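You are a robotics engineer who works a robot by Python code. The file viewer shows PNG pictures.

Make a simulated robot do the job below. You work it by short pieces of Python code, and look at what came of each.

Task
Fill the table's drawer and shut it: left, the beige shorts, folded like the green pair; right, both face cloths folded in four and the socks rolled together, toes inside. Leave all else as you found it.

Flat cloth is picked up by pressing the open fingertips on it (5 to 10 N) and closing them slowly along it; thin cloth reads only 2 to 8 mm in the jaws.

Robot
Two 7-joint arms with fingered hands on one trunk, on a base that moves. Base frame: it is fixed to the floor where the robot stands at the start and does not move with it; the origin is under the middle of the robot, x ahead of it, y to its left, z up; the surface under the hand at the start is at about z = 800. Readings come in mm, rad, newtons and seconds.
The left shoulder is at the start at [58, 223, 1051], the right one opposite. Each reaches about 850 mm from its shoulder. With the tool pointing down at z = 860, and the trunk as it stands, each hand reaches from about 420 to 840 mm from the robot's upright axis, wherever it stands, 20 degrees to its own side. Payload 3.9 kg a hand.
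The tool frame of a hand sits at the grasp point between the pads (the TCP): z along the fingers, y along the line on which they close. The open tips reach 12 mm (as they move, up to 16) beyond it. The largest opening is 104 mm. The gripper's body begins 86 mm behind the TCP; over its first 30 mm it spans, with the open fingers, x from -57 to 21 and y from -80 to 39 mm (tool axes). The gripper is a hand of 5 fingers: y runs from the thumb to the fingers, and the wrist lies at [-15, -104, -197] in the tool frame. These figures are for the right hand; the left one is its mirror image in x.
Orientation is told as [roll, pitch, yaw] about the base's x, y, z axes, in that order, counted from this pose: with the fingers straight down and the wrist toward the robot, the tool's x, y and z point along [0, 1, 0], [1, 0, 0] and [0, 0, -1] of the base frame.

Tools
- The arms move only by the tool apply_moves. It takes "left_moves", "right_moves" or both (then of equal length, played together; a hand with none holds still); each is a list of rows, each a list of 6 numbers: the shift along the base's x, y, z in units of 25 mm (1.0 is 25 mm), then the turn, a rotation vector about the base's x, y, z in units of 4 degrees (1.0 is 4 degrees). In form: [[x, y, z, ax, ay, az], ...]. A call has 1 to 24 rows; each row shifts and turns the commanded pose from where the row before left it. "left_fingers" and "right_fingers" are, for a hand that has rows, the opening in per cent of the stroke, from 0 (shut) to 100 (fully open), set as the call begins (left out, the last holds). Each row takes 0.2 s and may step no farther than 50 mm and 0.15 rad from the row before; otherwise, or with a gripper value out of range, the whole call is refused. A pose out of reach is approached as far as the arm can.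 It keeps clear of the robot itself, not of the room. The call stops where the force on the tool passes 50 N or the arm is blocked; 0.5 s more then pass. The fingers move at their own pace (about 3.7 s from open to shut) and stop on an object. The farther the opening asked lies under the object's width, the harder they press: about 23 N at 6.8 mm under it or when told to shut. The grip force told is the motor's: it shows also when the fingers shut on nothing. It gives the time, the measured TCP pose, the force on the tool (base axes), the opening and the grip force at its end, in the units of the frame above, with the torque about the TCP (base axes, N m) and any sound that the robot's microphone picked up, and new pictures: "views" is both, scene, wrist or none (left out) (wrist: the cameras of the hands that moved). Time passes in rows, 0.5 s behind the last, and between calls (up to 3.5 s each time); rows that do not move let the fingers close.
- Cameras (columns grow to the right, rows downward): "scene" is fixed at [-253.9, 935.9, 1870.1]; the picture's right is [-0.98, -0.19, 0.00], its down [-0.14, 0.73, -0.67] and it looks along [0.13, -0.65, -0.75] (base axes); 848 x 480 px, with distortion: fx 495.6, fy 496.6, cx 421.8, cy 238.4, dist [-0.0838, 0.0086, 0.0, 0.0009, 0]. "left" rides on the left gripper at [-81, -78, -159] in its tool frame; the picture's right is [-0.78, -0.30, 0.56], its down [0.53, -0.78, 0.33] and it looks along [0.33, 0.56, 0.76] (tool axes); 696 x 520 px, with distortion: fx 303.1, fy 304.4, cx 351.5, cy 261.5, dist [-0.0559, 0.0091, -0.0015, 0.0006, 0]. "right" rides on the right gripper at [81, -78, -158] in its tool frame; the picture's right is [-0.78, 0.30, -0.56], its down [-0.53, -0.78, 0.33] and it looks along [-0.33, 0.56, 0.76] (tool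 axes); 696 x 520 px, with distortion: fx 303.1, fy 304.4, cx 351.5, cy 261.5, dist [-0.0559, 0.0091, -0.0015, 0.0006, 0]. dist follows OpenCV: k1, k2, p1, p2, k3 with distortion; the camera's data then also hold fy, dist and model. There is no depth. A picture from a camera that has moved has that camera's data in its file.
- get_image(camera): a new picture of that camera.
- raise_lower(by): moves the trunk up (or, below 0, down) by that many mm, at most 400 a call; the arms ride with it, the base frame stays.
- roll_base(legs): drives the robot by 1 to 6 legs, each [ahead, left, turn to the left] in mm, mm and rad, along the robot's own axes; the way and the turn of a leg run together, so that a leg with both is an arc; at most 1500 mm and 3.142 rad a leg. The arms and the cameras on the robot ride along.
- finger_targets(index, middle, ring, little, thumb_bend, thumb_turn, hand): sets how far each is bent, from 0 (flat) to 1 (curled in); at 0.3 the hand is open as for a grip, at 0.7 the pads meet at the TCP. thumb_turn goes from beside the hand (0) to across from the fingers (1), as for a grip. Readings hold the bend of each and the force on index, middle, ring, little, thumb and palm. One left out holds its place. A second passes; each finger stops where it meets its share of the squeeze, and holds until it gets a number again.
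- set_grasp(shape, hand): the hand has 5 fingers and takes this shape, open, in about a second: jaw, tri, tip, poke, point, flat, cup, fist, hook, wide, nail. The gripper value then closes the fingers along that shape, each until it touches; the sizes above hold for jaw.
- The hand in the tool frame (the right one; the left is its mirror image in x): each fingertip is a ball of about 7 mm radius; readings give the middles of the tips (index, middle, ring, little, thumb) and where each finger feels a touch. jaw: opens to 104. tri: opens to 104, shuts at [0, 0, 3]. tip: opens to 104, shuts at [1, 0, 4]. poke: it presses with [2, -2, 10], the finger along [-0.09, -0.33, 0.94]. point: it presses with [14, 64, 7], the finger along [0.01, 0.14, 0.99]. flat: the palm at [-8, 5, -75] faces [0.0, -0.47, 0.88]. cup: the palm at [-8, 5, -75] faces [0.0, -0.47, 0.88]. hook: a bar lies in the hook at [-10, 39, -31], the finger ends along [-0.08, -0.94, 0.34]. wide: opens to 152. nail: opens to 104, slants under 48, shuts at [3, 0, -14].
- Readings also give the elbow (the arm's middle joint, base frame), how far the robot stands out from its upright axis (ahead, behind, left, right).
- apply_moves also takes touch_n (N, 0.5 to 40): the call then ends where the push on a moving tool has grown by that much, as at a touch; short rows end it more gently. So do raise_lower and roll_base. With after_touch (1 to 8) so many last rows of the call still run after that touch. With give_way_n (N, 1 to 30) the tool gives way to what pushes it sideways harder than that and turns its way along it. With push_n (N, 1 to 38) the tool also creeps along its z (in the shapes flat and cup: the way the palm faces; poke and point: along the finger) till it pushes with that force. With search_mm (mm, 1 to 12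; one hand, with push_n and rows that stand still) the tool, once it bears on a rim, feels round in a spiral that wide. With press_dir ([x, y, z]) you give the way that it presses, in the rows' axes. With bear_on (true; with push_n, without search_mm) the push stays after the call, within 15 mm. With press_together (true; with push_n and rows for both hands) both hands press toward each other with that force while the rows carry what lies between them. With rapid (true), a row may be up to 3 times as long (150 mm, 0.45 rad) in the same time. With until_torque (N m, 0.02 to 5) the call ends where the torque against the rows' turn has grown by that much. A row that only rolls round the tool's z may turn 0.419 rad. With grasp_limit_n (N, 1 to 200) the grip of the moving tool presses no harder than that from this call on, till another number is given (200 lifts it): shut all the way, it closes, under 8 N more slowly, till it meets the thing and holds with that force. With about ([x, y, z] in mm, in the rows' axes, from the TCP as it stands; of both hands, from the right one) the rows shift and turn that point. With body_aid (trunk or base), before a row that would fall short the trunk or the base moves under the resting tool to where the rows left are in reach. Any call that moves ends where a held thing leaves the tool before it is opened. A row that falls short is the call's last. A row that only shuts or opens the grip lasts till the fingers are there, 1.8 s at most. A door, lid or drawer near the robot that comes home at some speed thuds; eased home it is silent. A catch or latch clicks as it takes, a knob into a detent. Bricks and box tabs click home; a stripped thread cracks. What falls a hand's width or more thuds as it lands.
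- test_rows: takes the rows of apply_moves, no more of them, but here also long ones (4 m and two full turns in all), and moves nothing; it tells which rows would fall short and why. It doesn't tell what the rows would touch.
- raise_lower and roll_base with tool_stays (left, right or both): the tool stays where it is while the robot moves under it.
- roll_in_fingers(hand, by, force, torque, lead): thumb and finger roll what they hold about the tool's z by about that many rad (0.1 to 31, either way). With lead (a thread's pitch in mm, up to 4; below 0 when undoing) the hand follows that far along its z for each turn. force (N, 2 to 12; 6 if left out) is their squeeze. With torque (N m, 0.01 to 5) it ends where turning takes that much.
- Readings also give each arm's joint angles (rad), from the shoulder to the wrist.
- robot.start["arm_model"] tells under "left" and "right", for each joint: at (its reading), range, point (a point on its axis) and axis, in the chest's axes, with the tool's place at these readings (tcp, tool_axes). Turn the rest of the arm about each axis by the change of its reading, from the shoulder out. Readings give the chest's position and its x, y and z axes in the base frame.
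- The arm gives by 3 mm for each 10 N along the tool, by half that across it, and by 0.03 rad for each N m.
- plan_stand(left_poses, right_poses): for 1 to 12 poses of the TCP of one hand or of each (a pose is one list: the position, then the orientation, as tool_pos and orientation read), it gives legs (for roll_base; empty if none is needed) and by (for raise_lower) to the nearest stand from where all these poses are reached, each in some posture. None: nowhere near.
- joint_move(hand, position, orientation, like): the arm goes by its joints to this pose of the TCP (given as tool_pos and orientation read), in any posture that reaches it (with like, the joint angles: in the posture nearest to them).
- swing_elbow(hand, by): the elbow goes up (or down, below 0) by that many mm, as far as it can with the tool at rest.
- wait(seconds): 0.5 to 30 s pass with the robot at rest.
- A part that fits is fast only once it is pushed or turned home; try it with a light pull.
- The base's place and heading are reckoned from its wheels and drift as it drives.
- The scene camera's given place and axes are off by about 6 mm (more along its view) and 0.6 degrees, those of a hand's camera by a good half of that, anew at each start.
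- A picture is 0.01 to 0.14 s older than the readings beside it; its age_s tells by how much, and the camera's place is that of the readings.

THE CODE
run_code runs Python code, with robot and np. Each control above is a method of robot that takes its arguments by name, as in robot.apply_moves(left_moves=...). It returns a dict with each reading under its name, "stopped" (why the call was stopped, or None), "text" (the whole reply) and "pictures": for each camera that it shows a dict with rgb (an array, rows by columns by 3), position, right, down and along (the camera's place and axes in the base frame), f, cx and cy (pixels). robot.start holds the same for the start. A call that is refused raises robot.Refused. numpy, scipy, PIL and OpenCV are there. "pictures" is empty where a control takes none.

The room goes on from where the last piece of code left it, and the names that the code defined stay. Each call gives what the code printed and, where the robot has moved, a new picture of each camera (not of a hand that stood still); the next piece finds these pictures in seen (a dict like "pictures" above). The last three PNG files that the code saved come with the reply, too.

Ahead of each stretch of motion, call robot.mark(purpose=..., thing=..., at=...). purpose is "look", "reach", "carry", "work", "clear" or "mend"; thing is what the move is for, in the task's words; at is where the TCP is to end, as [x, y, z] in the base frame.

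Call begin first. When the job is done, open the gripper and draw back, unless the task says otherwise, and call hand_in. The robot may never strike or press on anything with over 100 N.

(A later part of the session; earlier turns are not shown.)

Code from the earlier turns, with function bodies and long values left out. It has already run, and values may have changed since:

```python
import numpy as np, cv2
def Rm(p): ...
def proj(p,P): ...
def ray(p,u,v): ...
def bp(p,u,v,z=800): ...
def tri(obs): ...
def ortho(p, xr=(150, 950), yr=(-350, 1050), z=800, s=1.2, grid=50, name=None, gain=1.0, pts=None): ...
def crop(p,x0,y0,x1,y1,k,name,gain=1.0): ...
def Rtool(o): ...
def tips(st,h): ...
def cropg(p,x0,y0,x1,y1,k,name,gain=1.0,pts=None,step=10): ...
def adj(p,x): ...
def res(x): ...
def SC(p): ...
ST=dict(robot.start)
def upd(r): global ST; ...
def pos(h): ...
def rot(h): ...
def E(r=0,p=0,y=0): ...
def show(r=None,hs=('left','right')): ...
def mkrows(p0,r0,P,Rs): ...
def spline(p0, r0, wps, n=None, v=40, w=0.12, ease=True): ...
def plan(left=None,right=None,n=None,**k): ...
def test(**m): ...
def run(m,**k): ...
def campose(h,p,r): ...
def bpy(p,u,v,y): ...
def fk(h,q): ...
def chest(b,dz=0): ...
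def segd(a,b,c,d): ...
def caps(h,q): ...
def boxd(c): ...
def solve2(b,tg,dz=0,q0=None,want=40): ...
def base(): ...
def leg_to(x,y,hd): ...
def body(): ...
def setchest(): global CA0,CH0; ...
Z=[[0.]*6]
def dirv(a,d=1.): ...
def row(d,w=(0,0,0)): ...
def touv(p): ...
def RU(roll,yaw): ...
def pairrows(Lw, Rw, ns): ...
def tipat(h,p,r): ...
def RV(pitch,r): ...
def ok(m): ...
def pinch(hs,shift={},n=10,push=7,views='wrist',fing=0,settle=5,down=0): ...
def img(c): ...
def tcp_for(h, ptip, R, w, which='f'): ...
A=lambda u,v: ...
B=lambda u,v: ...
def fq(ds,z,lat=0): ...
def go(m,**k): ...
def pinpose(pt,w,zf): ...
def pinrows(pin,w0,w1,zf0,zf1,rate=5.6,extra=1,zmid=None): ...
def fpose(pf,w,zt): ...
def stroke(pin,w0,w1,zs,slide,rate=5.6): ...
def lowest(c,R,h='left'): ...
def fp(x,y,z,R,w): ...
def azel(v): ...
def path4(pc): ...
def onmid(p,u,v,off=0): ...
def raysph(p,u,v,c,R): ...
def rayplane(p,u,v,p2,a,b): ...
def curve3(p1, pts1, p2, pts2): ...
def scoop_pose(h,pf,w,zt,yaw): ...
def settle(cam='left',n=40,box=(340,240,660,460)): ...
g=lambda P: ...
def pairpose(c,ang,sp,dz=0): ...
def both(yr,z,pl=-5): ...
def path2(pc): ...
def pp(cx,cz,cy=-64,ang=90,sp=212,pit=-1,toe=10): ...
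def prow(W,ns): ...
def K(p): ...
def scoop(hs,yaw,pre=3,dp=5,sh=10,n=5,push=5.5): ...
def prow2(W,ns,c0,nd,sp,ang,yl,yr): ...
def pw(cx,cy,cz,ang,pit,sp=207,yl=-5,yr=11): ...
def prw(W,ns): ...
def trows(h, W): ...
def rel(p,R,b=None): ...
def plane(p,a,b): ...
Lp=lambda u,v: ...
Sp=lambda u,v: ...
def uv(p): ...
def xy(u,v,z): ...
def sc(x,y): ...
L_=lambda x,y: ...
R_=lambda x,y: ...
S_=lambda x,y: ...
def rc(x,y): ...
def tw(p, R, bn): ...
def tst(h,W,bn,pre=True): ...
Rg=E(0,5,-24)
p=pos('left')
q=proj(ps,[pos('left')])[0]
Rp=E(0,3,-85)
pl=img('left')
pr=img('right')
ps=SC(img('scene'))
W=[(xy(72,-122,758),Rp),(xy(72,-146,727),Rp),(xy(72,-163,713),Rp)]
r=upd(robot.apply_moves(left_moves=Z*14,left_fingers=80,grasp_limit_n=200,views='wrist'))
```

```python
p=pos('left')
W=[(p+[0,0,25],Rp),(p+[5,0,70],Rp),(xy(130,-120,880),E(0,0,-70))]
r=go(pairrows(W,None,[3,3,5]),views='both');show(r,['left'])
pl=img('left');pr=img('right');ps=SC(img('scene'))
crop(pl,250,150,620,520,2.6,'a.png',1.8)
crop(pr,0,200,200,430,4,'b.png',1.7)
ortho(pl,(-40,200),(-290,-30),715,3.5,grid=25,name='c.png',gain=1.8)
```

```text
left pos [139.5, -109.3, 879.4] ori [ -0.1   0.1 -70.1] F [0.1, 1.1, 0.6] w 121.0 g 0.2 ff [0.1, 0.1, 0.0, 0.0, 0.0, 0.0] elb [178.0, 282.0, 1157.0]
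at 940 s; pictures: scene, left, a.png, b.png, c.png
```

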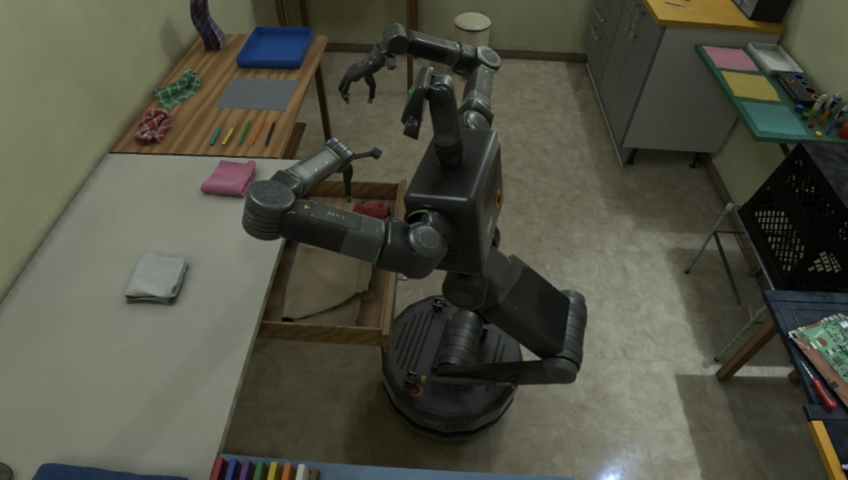

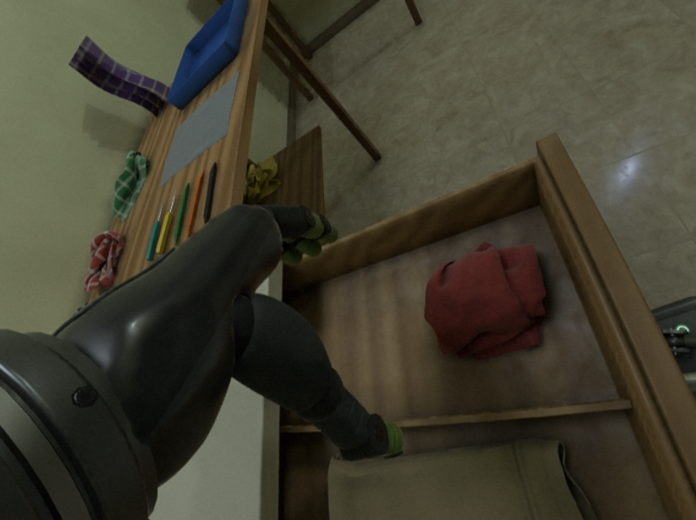

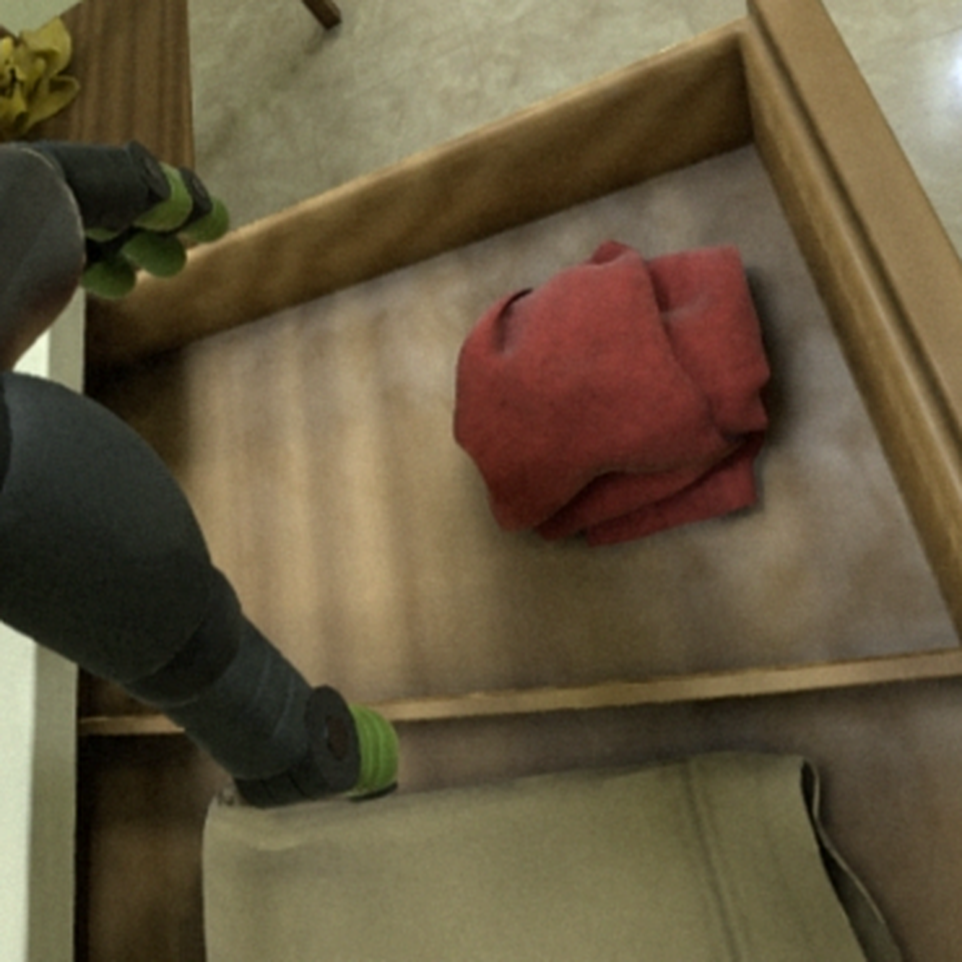

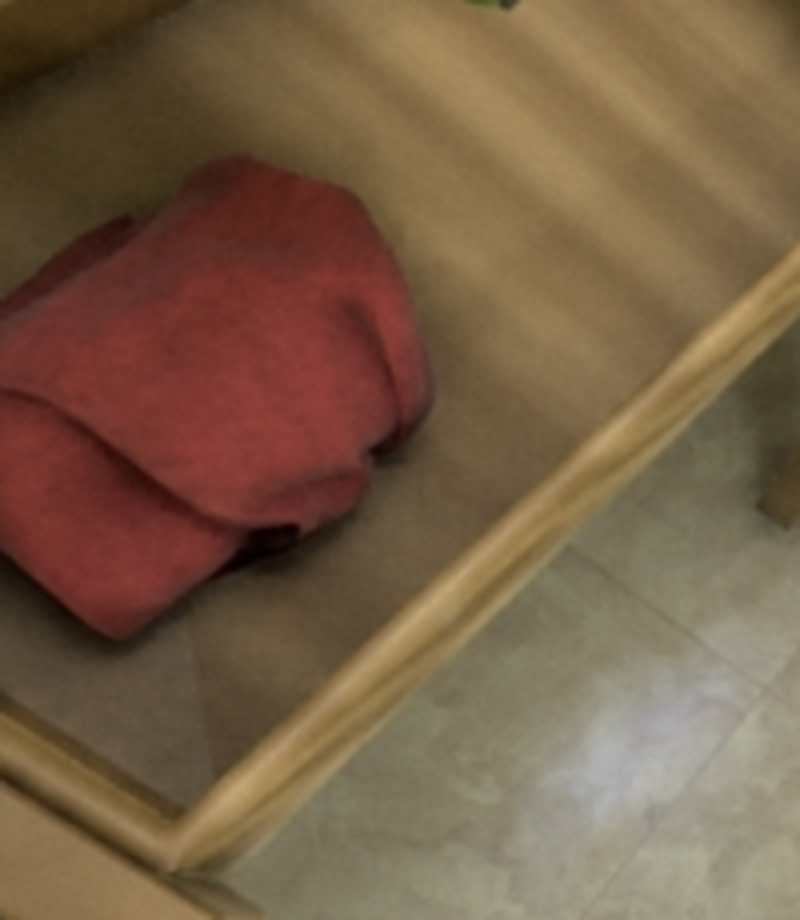

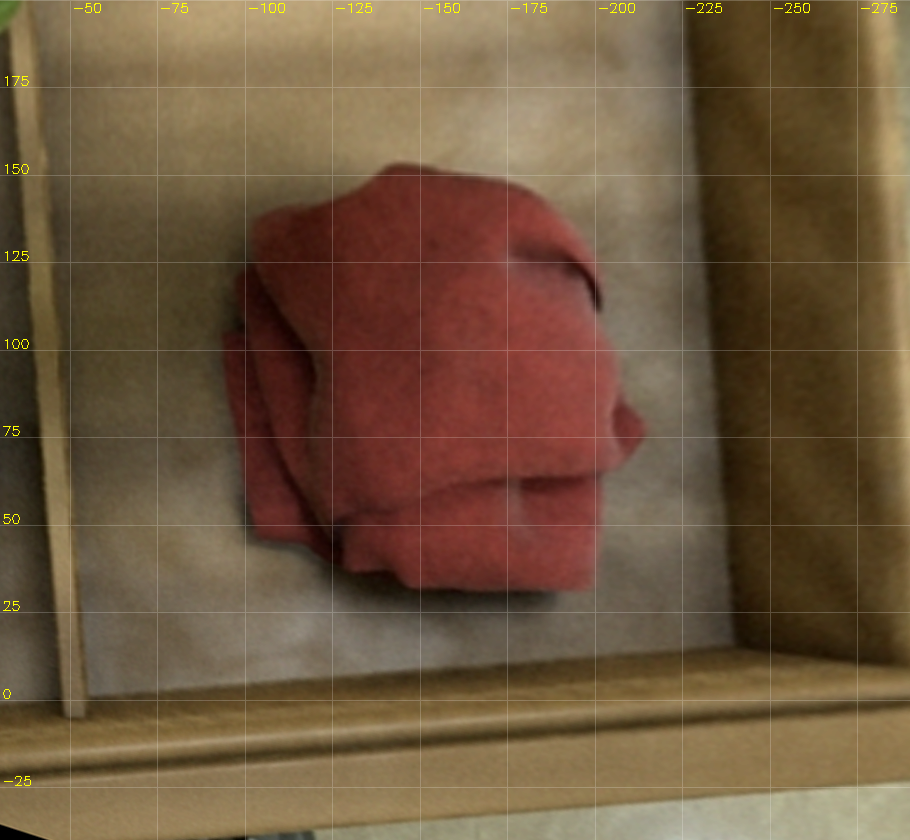

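```python
SockL=pl;SockR=pr
robot.mark(purpose='reach',thing='white face cloth',at=[558.,262.,824.])
r=upd(robot.set_grasp(shape='jaw',hand='left'))
W=[([300,60,915],E(0,-2,-35)),([470,240,895],E(0,-3,0)),([530,262,872],E(0,-3,6))]
r=go(pairrows(W,None,[6,6,3]),left_fingers=42,views='both');show(r,['left'])
pl=img('left');ps=SC(img('scene'))
M=Rtool(rot('left').as_euler('xyz'));T=[pos('left')+M@np.array(t) for t in ST['left_fingertips']];print(np.round(T))
ortho(pl,(450,700),(140,400),812,3.4,grid=25,gain=1.3,name='a.png',pts=T)
```

```text
left pos [530.7, 262.0, 872.2] ori [ 0.  -3.1  6. ] F [0.5, 1.0, 0.6] w 43.3 g 0.0 ff [0.1, 0.0, 0.0, 0.1, 0.0, 0.0] elb [150.0, 411.0, 1108.0]
[[560. 259. 870.]
 [558. 276. 869.]
 [557. 291. 874.]
 [558. 308. 886.]
 [502. 259. 868.]]
at 944 s; pictures: scene, left, a.png
```

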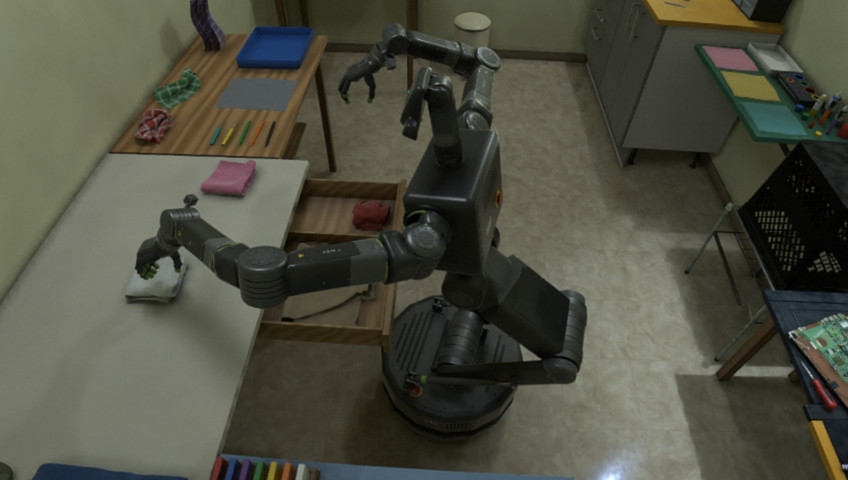

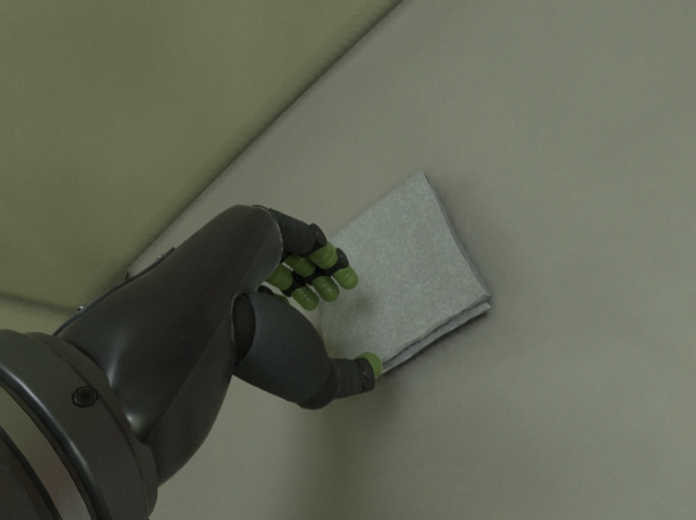

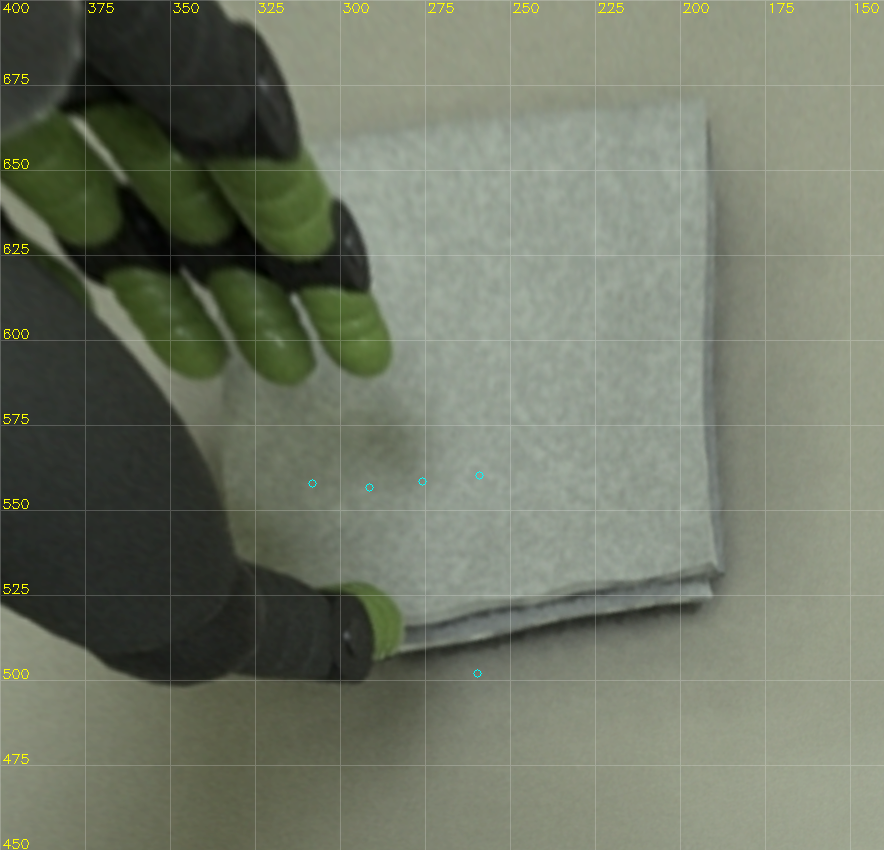

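```python
Rw_=E(0,-1.5,6)
r=go(pairrows([([560,258,842],Rw_),([564,257,825],Rw_)],None,[3,2]));show(r,['left'])
robot.mark(purpose='work',thing='white face cloth',at=[395.,245.,820.])
r=upd(robot.apply_moves(left_moves=Z*4+[row((-3,-0.2,0)),row((-6,-0.4,0))]+[row((-9,-0.6,0))]*4,push_n=3,press_dir=[0,0,-1],views='wrist'));show(r,['left'])
pl=img('left')
M=Rtool(rot('left').as_euler('xyz'));T=[pos('left')+M@np.array(t) for t in ST['left_fingertips']];print(np.round(T))
ortho(pl,(450,700),(140,400),812,3.4,grid=25,gain=1.3,name='a.png',pts=T)
```

```text
left pos [563.7, 256.8, 825.9] ori [ 0.  -1.7  6.1] F [0.6, 1.1, 2.3] w 43.3 g 0.0 ff [0.0, 0.1, 0.0, 0.0, 0.1, 0.0] elb [174.0, 373.0, 1075.0]
left pos [518.4, 254.0, 824.9] ori [ 0.1 -1.8  6.1] F [1.2, 0.5, 2.5] w 44.7 g 0.0 ff [0.0, 0.0, 0.0, 0.0, 0.1, 0.1] elb [153.0, 412.0, 1087.0]
[[548. 251. 821.]
 [546. 268. 822.]
 [544. 283. 826.]
 [546. 300. 838.]
 [488. 249. 822.]]
at 948 s; pictures: scene, left, a.png
```

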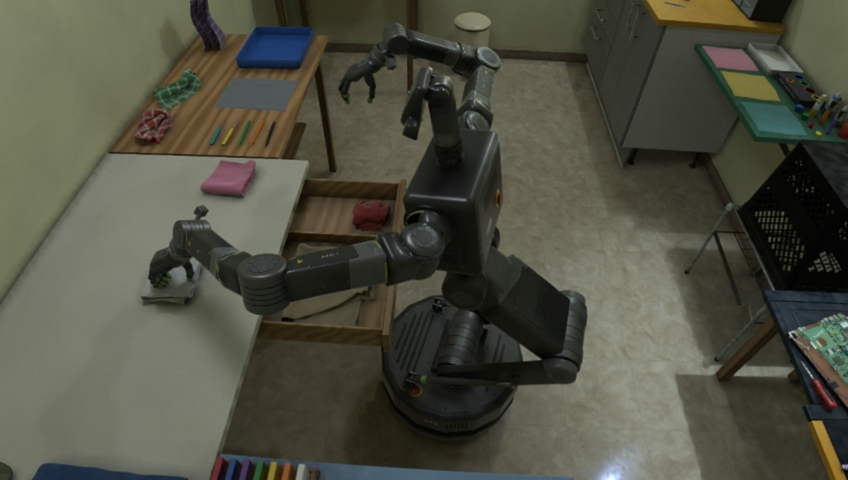

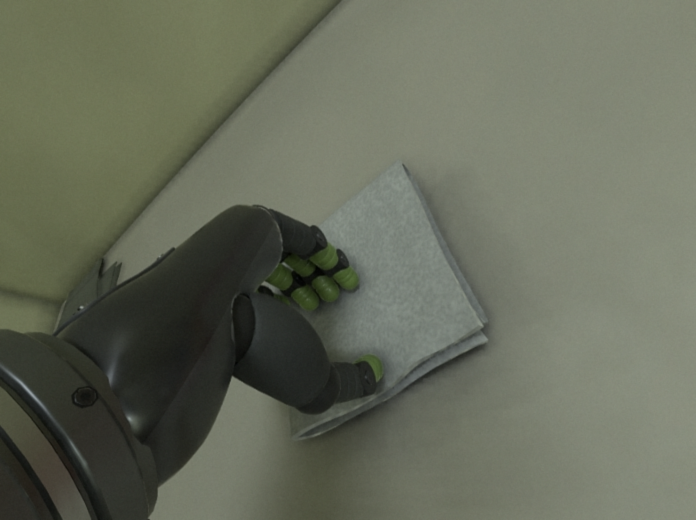

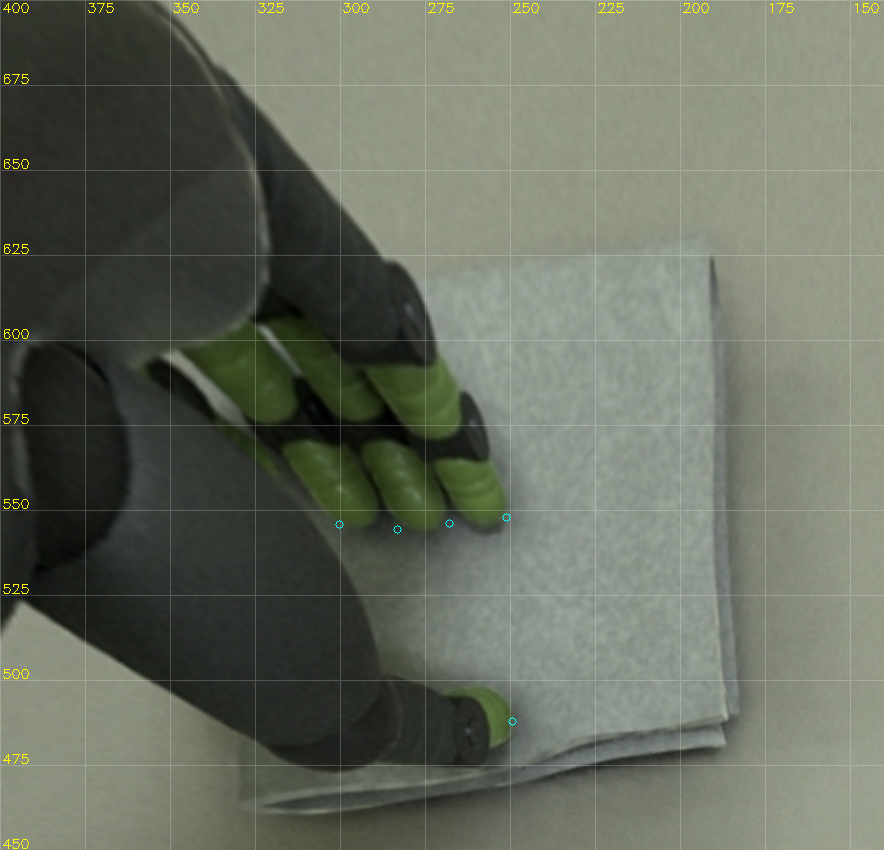

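```python
st=[6,12,17,18,18,18,18,16,11,6]
r=upd(robot.apply_moves(left_moves=[row((-d,-d*0.08,0)) for d in st],push_n=3,press_dir=[0,0,-1]));show(r,['left'])
robot.mark(purpose='reach',thing='white face cloth',at=[465.,240.,820.])
p=pos('left')
r=go(pairrows([(p+[2,0,18],Rw_),([440,240,862],E(0,8,6))],None,[2,5]),views='both');show(r,['left'])
pl=img('left');ps=SC(img('scene'))
M=Rtool(rot('left').as_euler('xyz'));T=[pos('left')+M@np.array(t) for t in ST['left_fingertips']];print(np.round(T))
ortho(pl,(300,550),(130,390),812,3.4,grid=25,gain=1.3,name='a.png',pts=T)
ortho(ps,(300,550),(155,415),812,3.4,grid=25,gain=1.2,name='b.png')
crop(pl,280,180,600,520,2.8,'c.png',1.4)
```

```text
left pos [379.0, 243.1, 824.3] ori [ 0.  -1.9  6.2] F [1.3, 0.4, 3.0] w 43.3 g 0.1 ff [0.1, 0.1, 0.0, 0.0, 0.0, 0.0] elb [94.0, 486.0, 1087.0]
left pos [439.5, 239.5, 860.7] ori [0.3 8.4 5.9] F [0.1, 0.7, 0.3] w 44.8 g 0.1 ff [0.0, 0.1, 0.0, 0.1, 0.0, 0.0] elb [131.0, 440.0, 1106.0]
[[468. 236. 853.]
 [465. 253. 853.]
 [465. 269. 856.]
 [469. 286. 869.]
 [410. 236. 862.]]
at 952 s; pictures: scene, left, a.png, b.png, c.png
```

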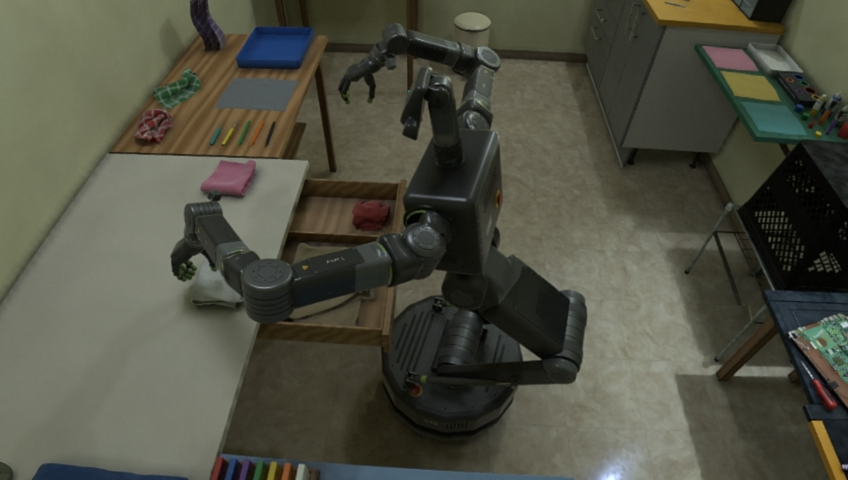

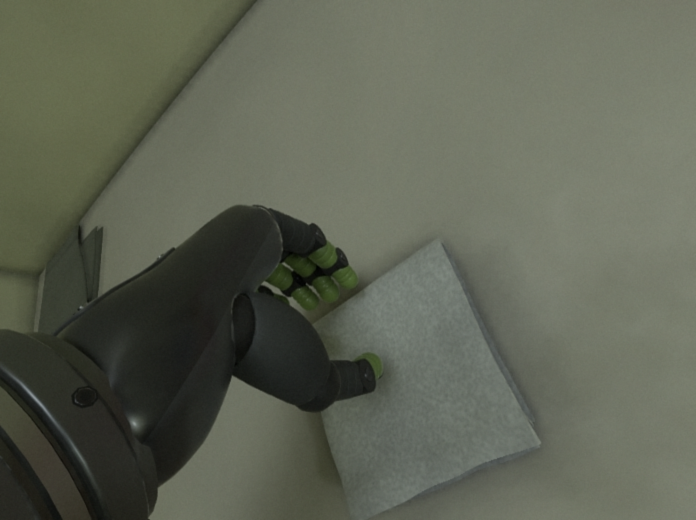

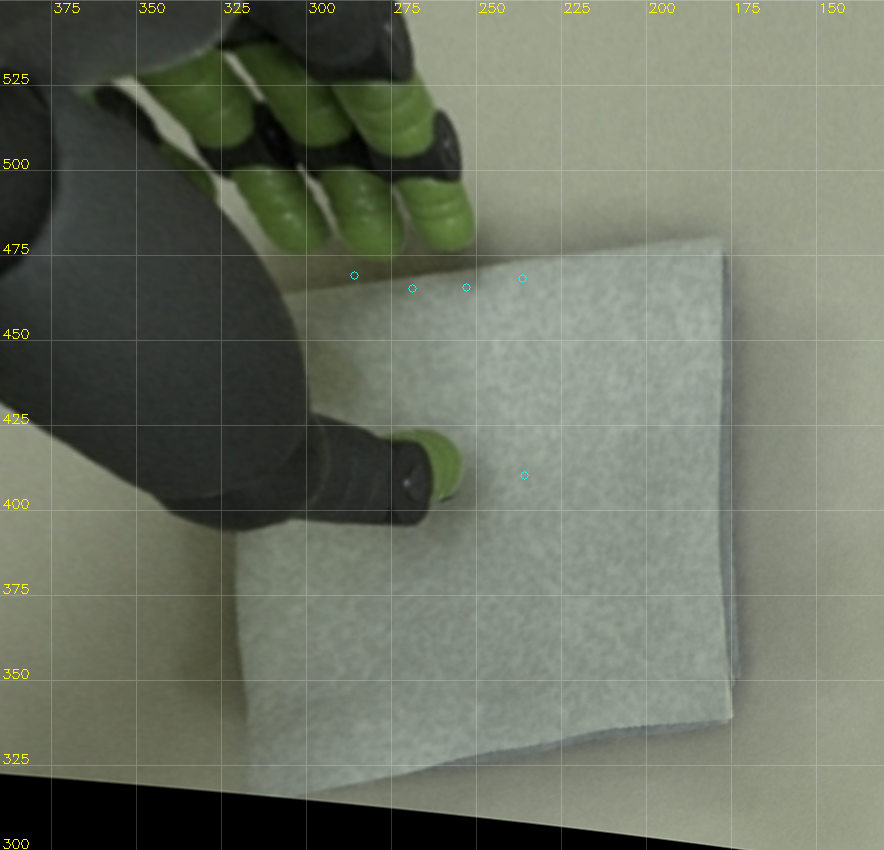

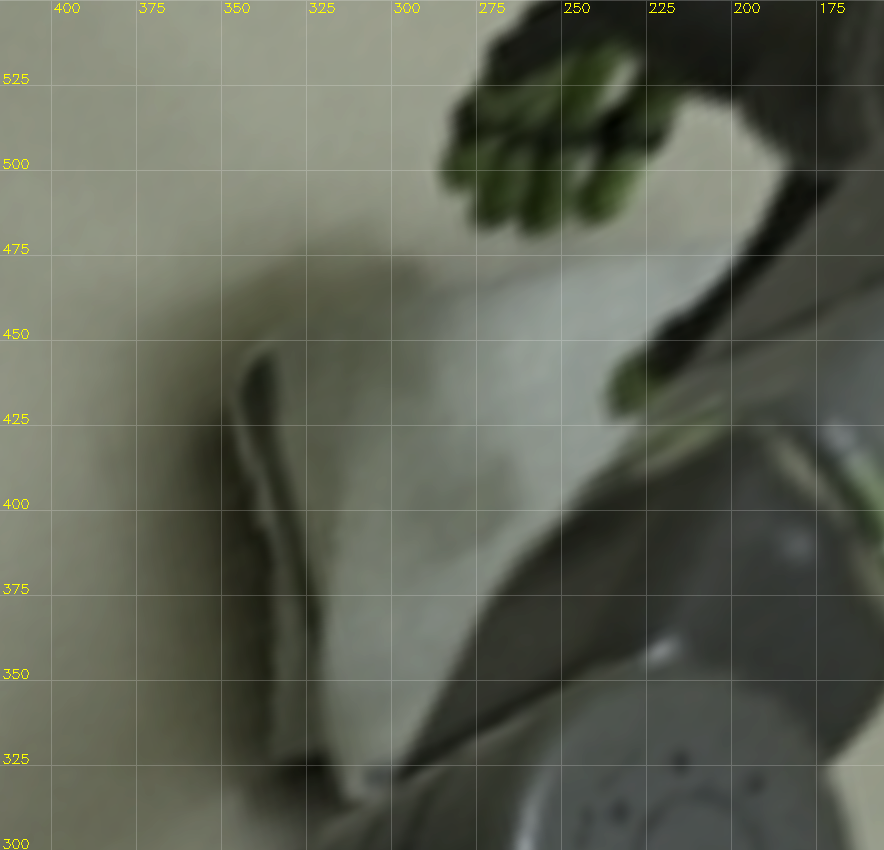

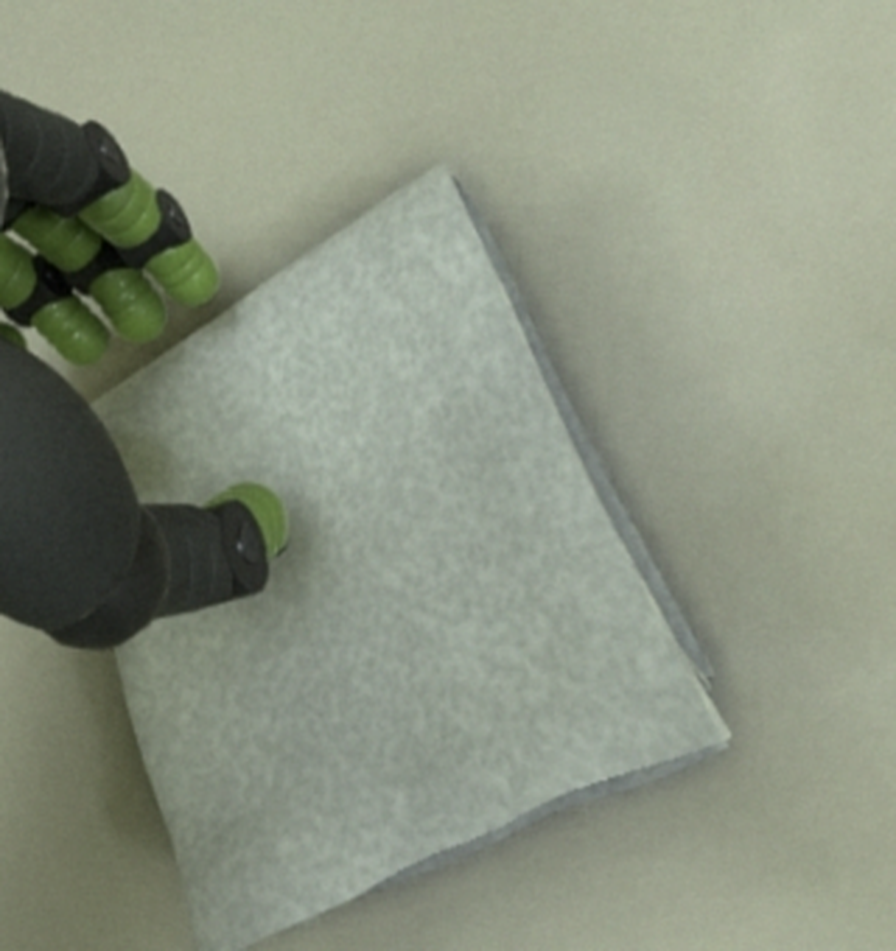

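```python
Rs=E(0,12.5,6.5)
p=tcp_for('left',[486,252,808],Rs,44,'f');print(p)
r=go(pairrows([(p+[0,0,22],Rs),(p+[0,0,3],Rs)],None,[3,3]));show(r,['left'])
r=upd(robot.apply_moves(left_moves=Z*6,push_n=6.3,press_dir=[0,0,-1],views='wrist'));show(r,['left'])
M=Rtool(rot('left').as_euler('xyz'));T=[pos('left')+M@np.array(t) for t in ST['left_fingertips']];print(np.round(T,1))
pl=img('left');crop(pl,250,180,560,480,3,'a.png',1.4)
```

```text
[458.62208225 248.88068029 817.69378483]
left pos [458.8, 249.3, 821.1] ori [-0.1 12.3  6.5] F [0.5, 1.0, 0.8] w 44.8 g 0.1 ff [0.1, 0.0, 0.0, 0.1, 0.0, 0.1] elb [146.0, 424.0, 1085.0]
left pos [459.4, 249.7, 817.6] ori [-0.2 12.   6.5] F [1.5, 2.0, 6.3] w 44.1 g 0.1 ff [4.6, 0.0, 0.0, 0.0, 0.1, 0.0] elb [147.0, 424.0, 1083.0]
[[487.3 247.  807.7]
 [484.6 263.2 807.8]
 [484.5 279.  811.3]
 [488.8 296.5 822.9]
 [428.  245.7 820.8]]
at 956 s; pictures: scene, left, a.png
```

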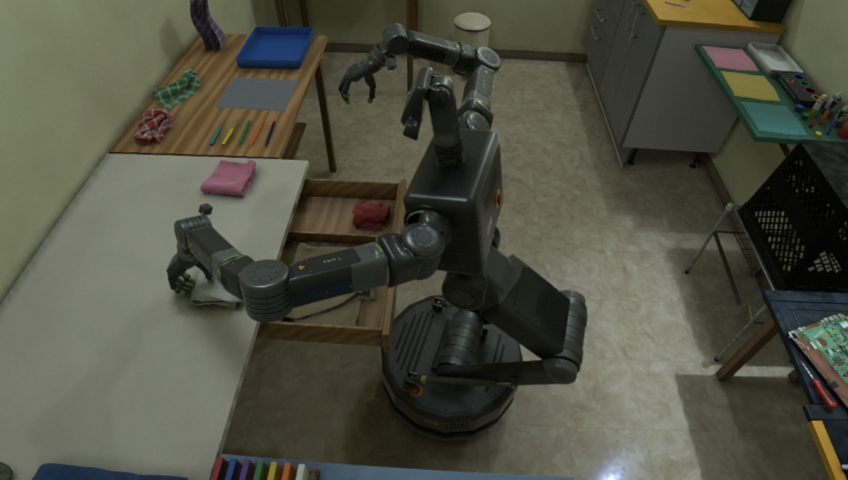

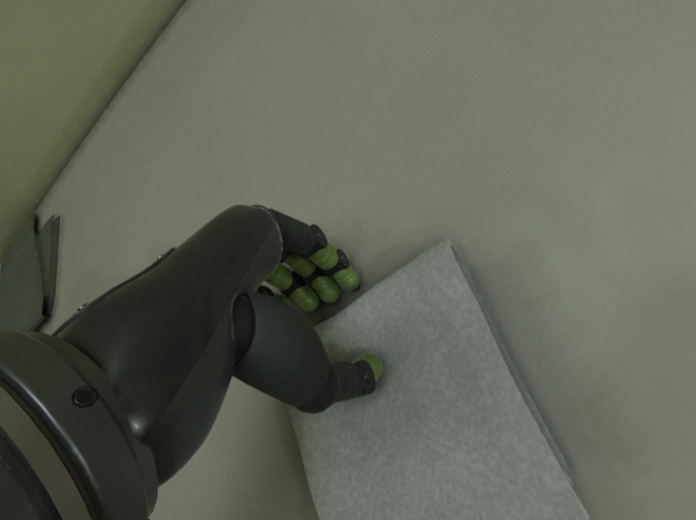

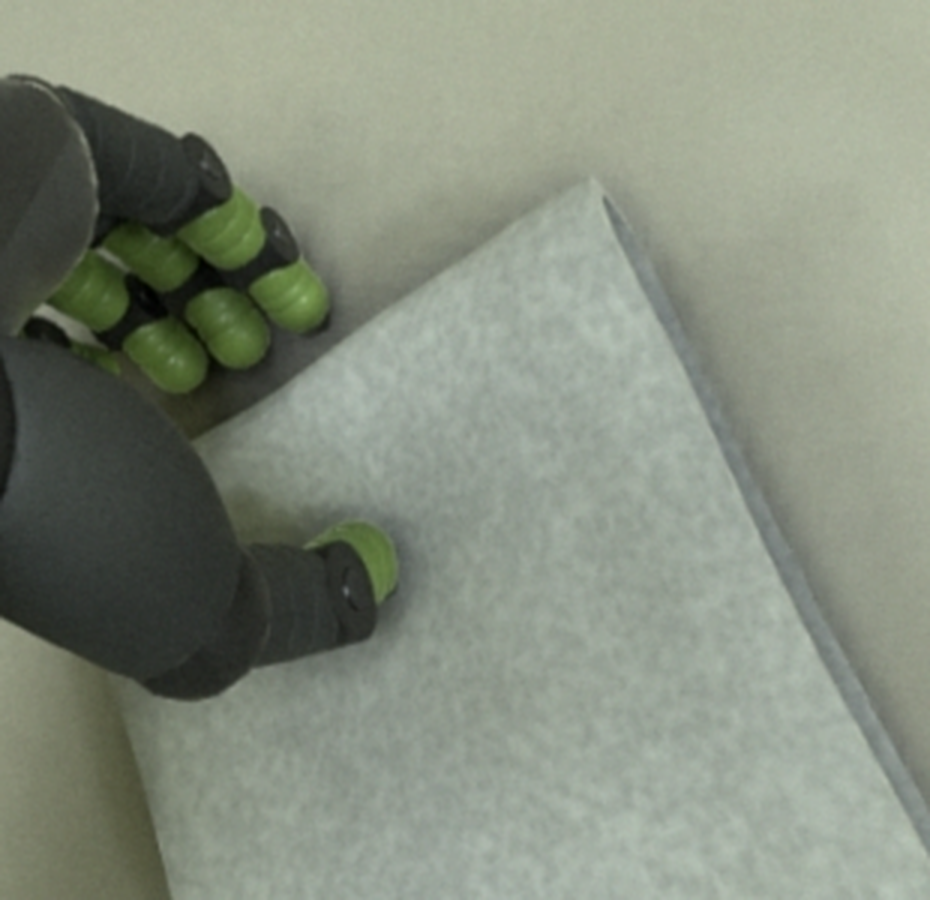

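```python
r=scoop(['left'],{'left':6.5},pre=0,dp=8,sh=14,n=6,push=6)
pl=img('left');crop(pl,250,180,600,520,2.8,'a.png',1.4)
ps=SC(img('scene'));crop(ps,150,210,270,330,8,'b.png',1.3)
```

```text
left pos [446.0, 247.2, 814.1] ori [-0.2 20.2  6.7] F [0.9, 0.9, 5.5] w 0.0 g 22.9 ff [0.0, 0.0, 0.1, 0.1, 0.0, 0.0] elb [155.0, 412.0, 1079.0]
left [[-6.4, -0.6, 3.5], [10.6, 1.1, 3.7], [27.3, 0.1, 1.4], [43.2, 2.3, -12.2], [1.3, -18.6, 3.1]]
at 959 s; pictures: scene, left, a.png, b.png
```

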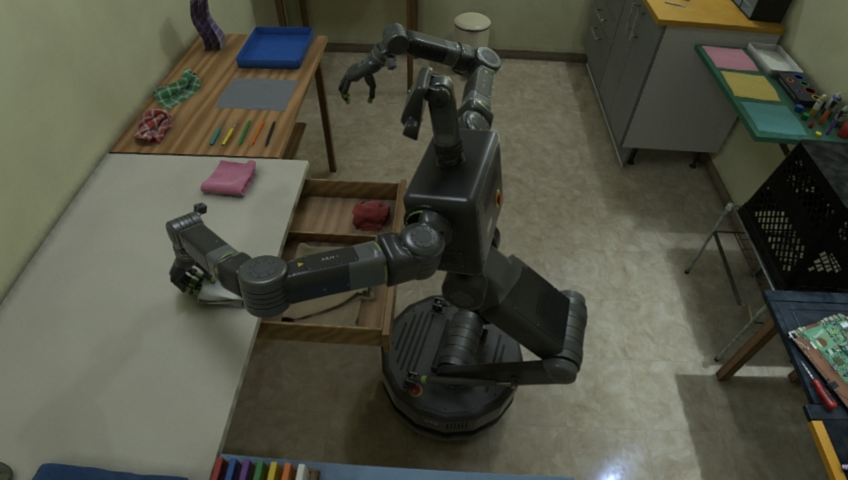

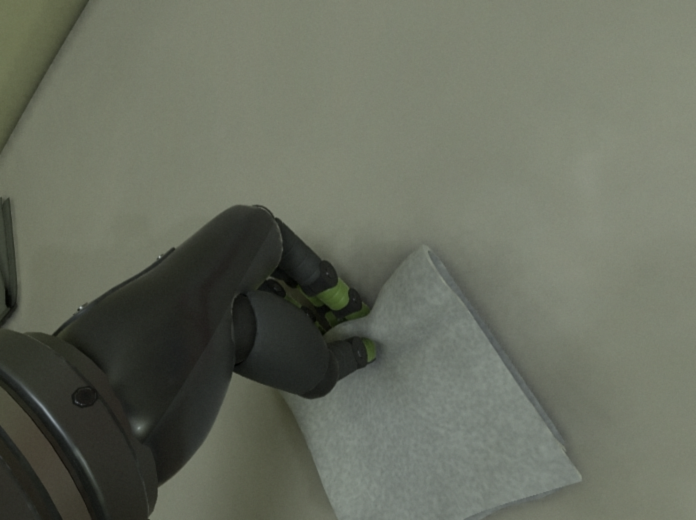

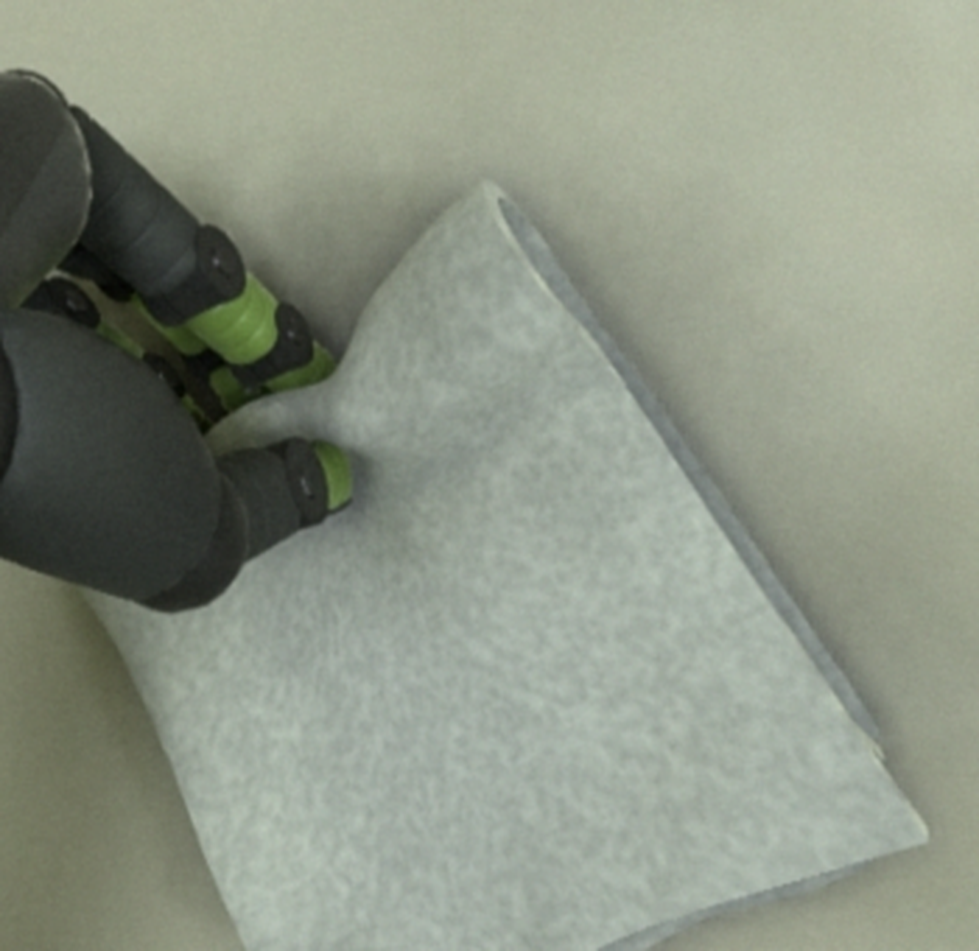

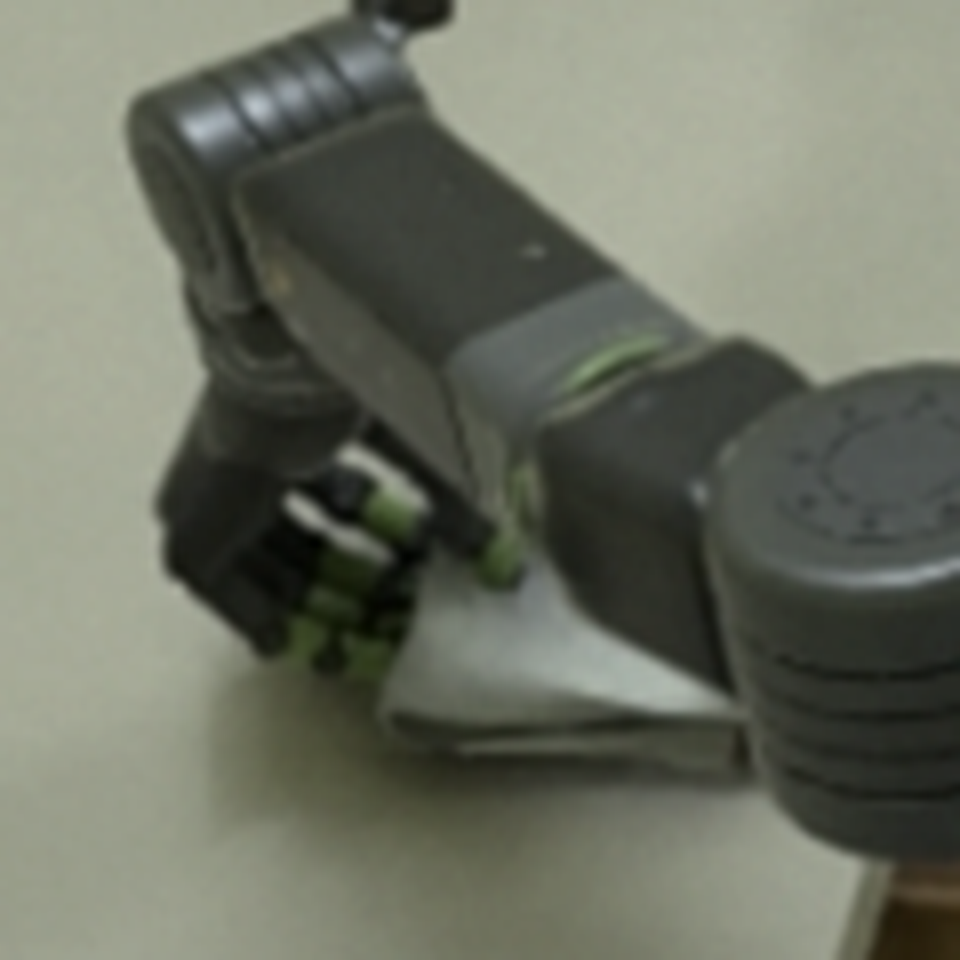

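```python
robot.mark(purpose='carry',thing='white face cloth',at=[float(x) for x in xy(255,-160,722)])
W=[([436,246,845],E(0,19,6.5)),([385,240,920],E(0,12,6)),([345,205,965],E(0,6,5))]
r=go(pairrows(W,None,[3,4,4]),views='both');show(r,['left']);print(ST['left_fingertips'])
pl=img('left');crop(pl,200,180,600,520,2.4,'a.png',1.4)
ps=SC(img('scene'));crop(ps,170,170,310,320,6.5,'b.png',1.3)
```

```text
left pos [343.9, 204.7, 962.6] ori [0.3 6.3 4.9] F [0.2, 1.1, 0.0] w 0.0 g 23.1 ff [0.1, 0.1, 0.1, 0.0, 0.0, 0.1] elb [97.0, 466.0, 1141.0]
[[-6.0, 1.9, 3.8], [12.9, 0.8, 5.6], [27.3, 0.1, 1.4], [43.2, 2.3, -12.2], [-0.5, -18.1, 2.5]]
at 962 s; pictures: scene, left, a.png, b.png
```

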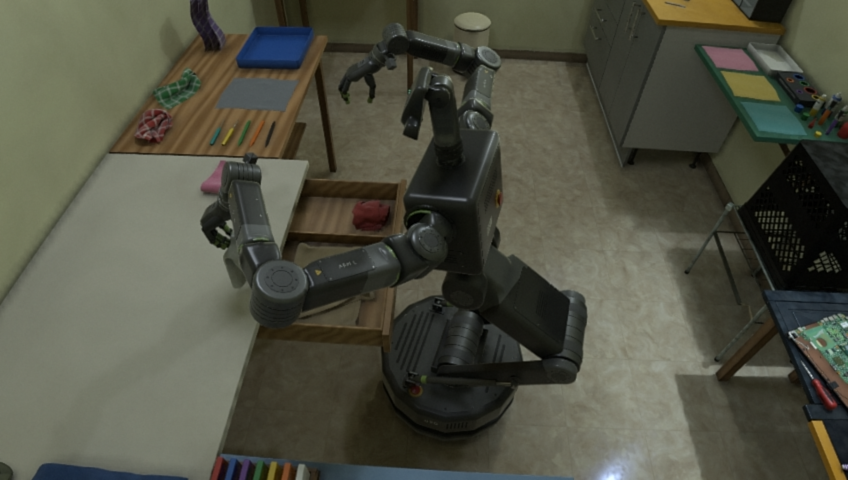

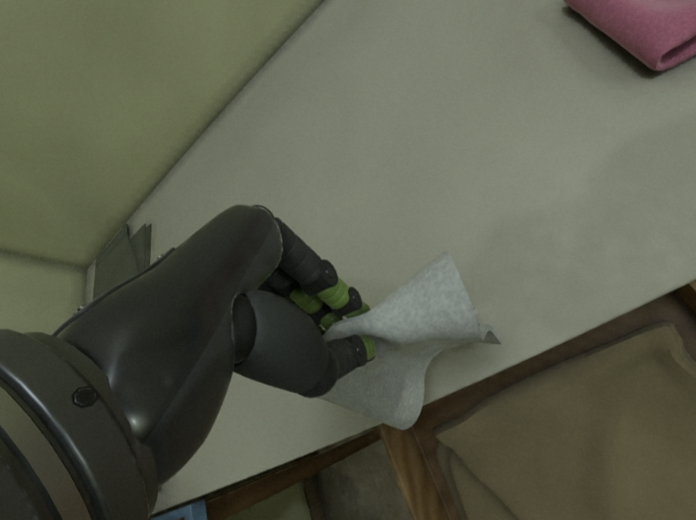

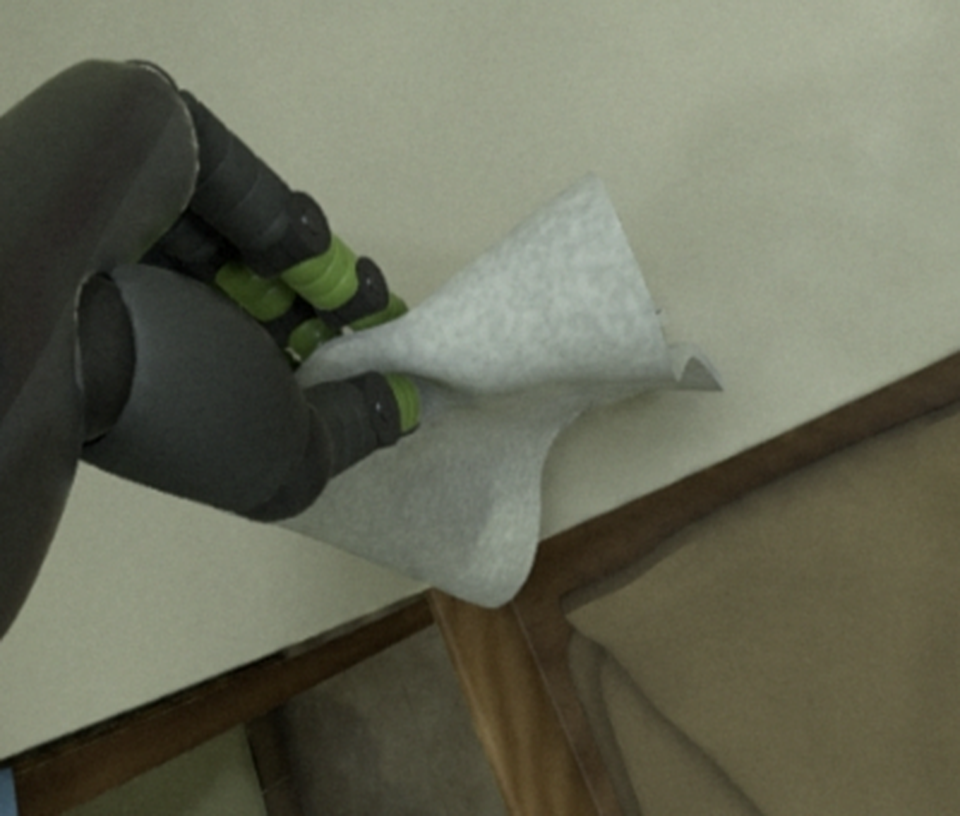

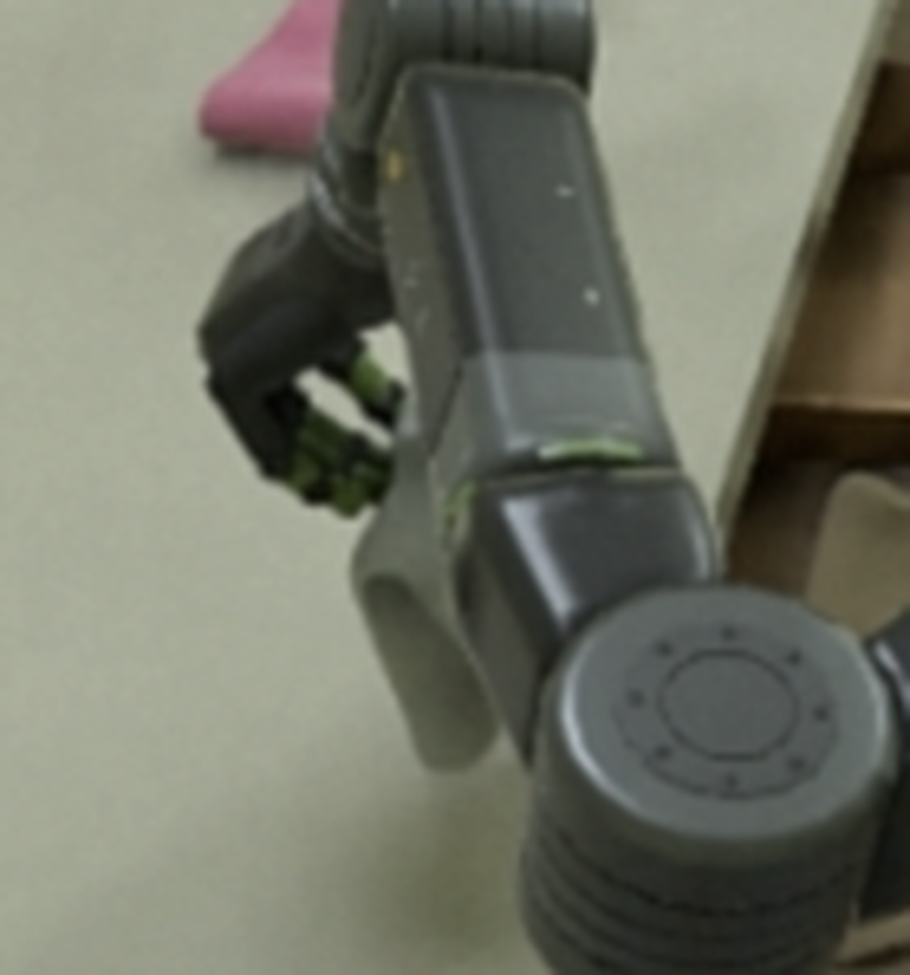

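```python
W=[([255,40,950],E(0,4,3)),(xy(200,-130,905),E(0,2,4)),(xy(195,-158,860),E(0,2,4.8))]
r=go(pairrows(W,None,[6,6,4]),views='both');show(r,['left']);print(ST['left_fingertips'])
pl=settle('left',box=(340,240,560,480));crop(pl,200,140,696,520,2,'a.png',1.5)
pr=img('right');crop(pr,0,0,330,430,2.3,'b.png',1.5)
ps=SC(img('scene'));crop(ps,260,130,420,270,6,'c.png',1.4)
```

```text
left pos [207.5, -141.4, 859.2] ori [-0.1  1.7  4.5] F [0.1, 0.7, 0.1] w 0.0 g 23.0 ff [0.0, 0.0, 0.0, 0.0, 0.0, 0.0] elb [181.0, 159.0, 1109.0]
[[-5.8, 2.1, 3.8], [12.9, 0.8, 5.6], [27.3, 0.1, 1.4], [43.2, 2.3, -12.2], [-0.5, -18.1, 2.5]]
pictures 14 last diff 0
at 970 s; pictures: scene, left, a.png, b.png, c.png
```

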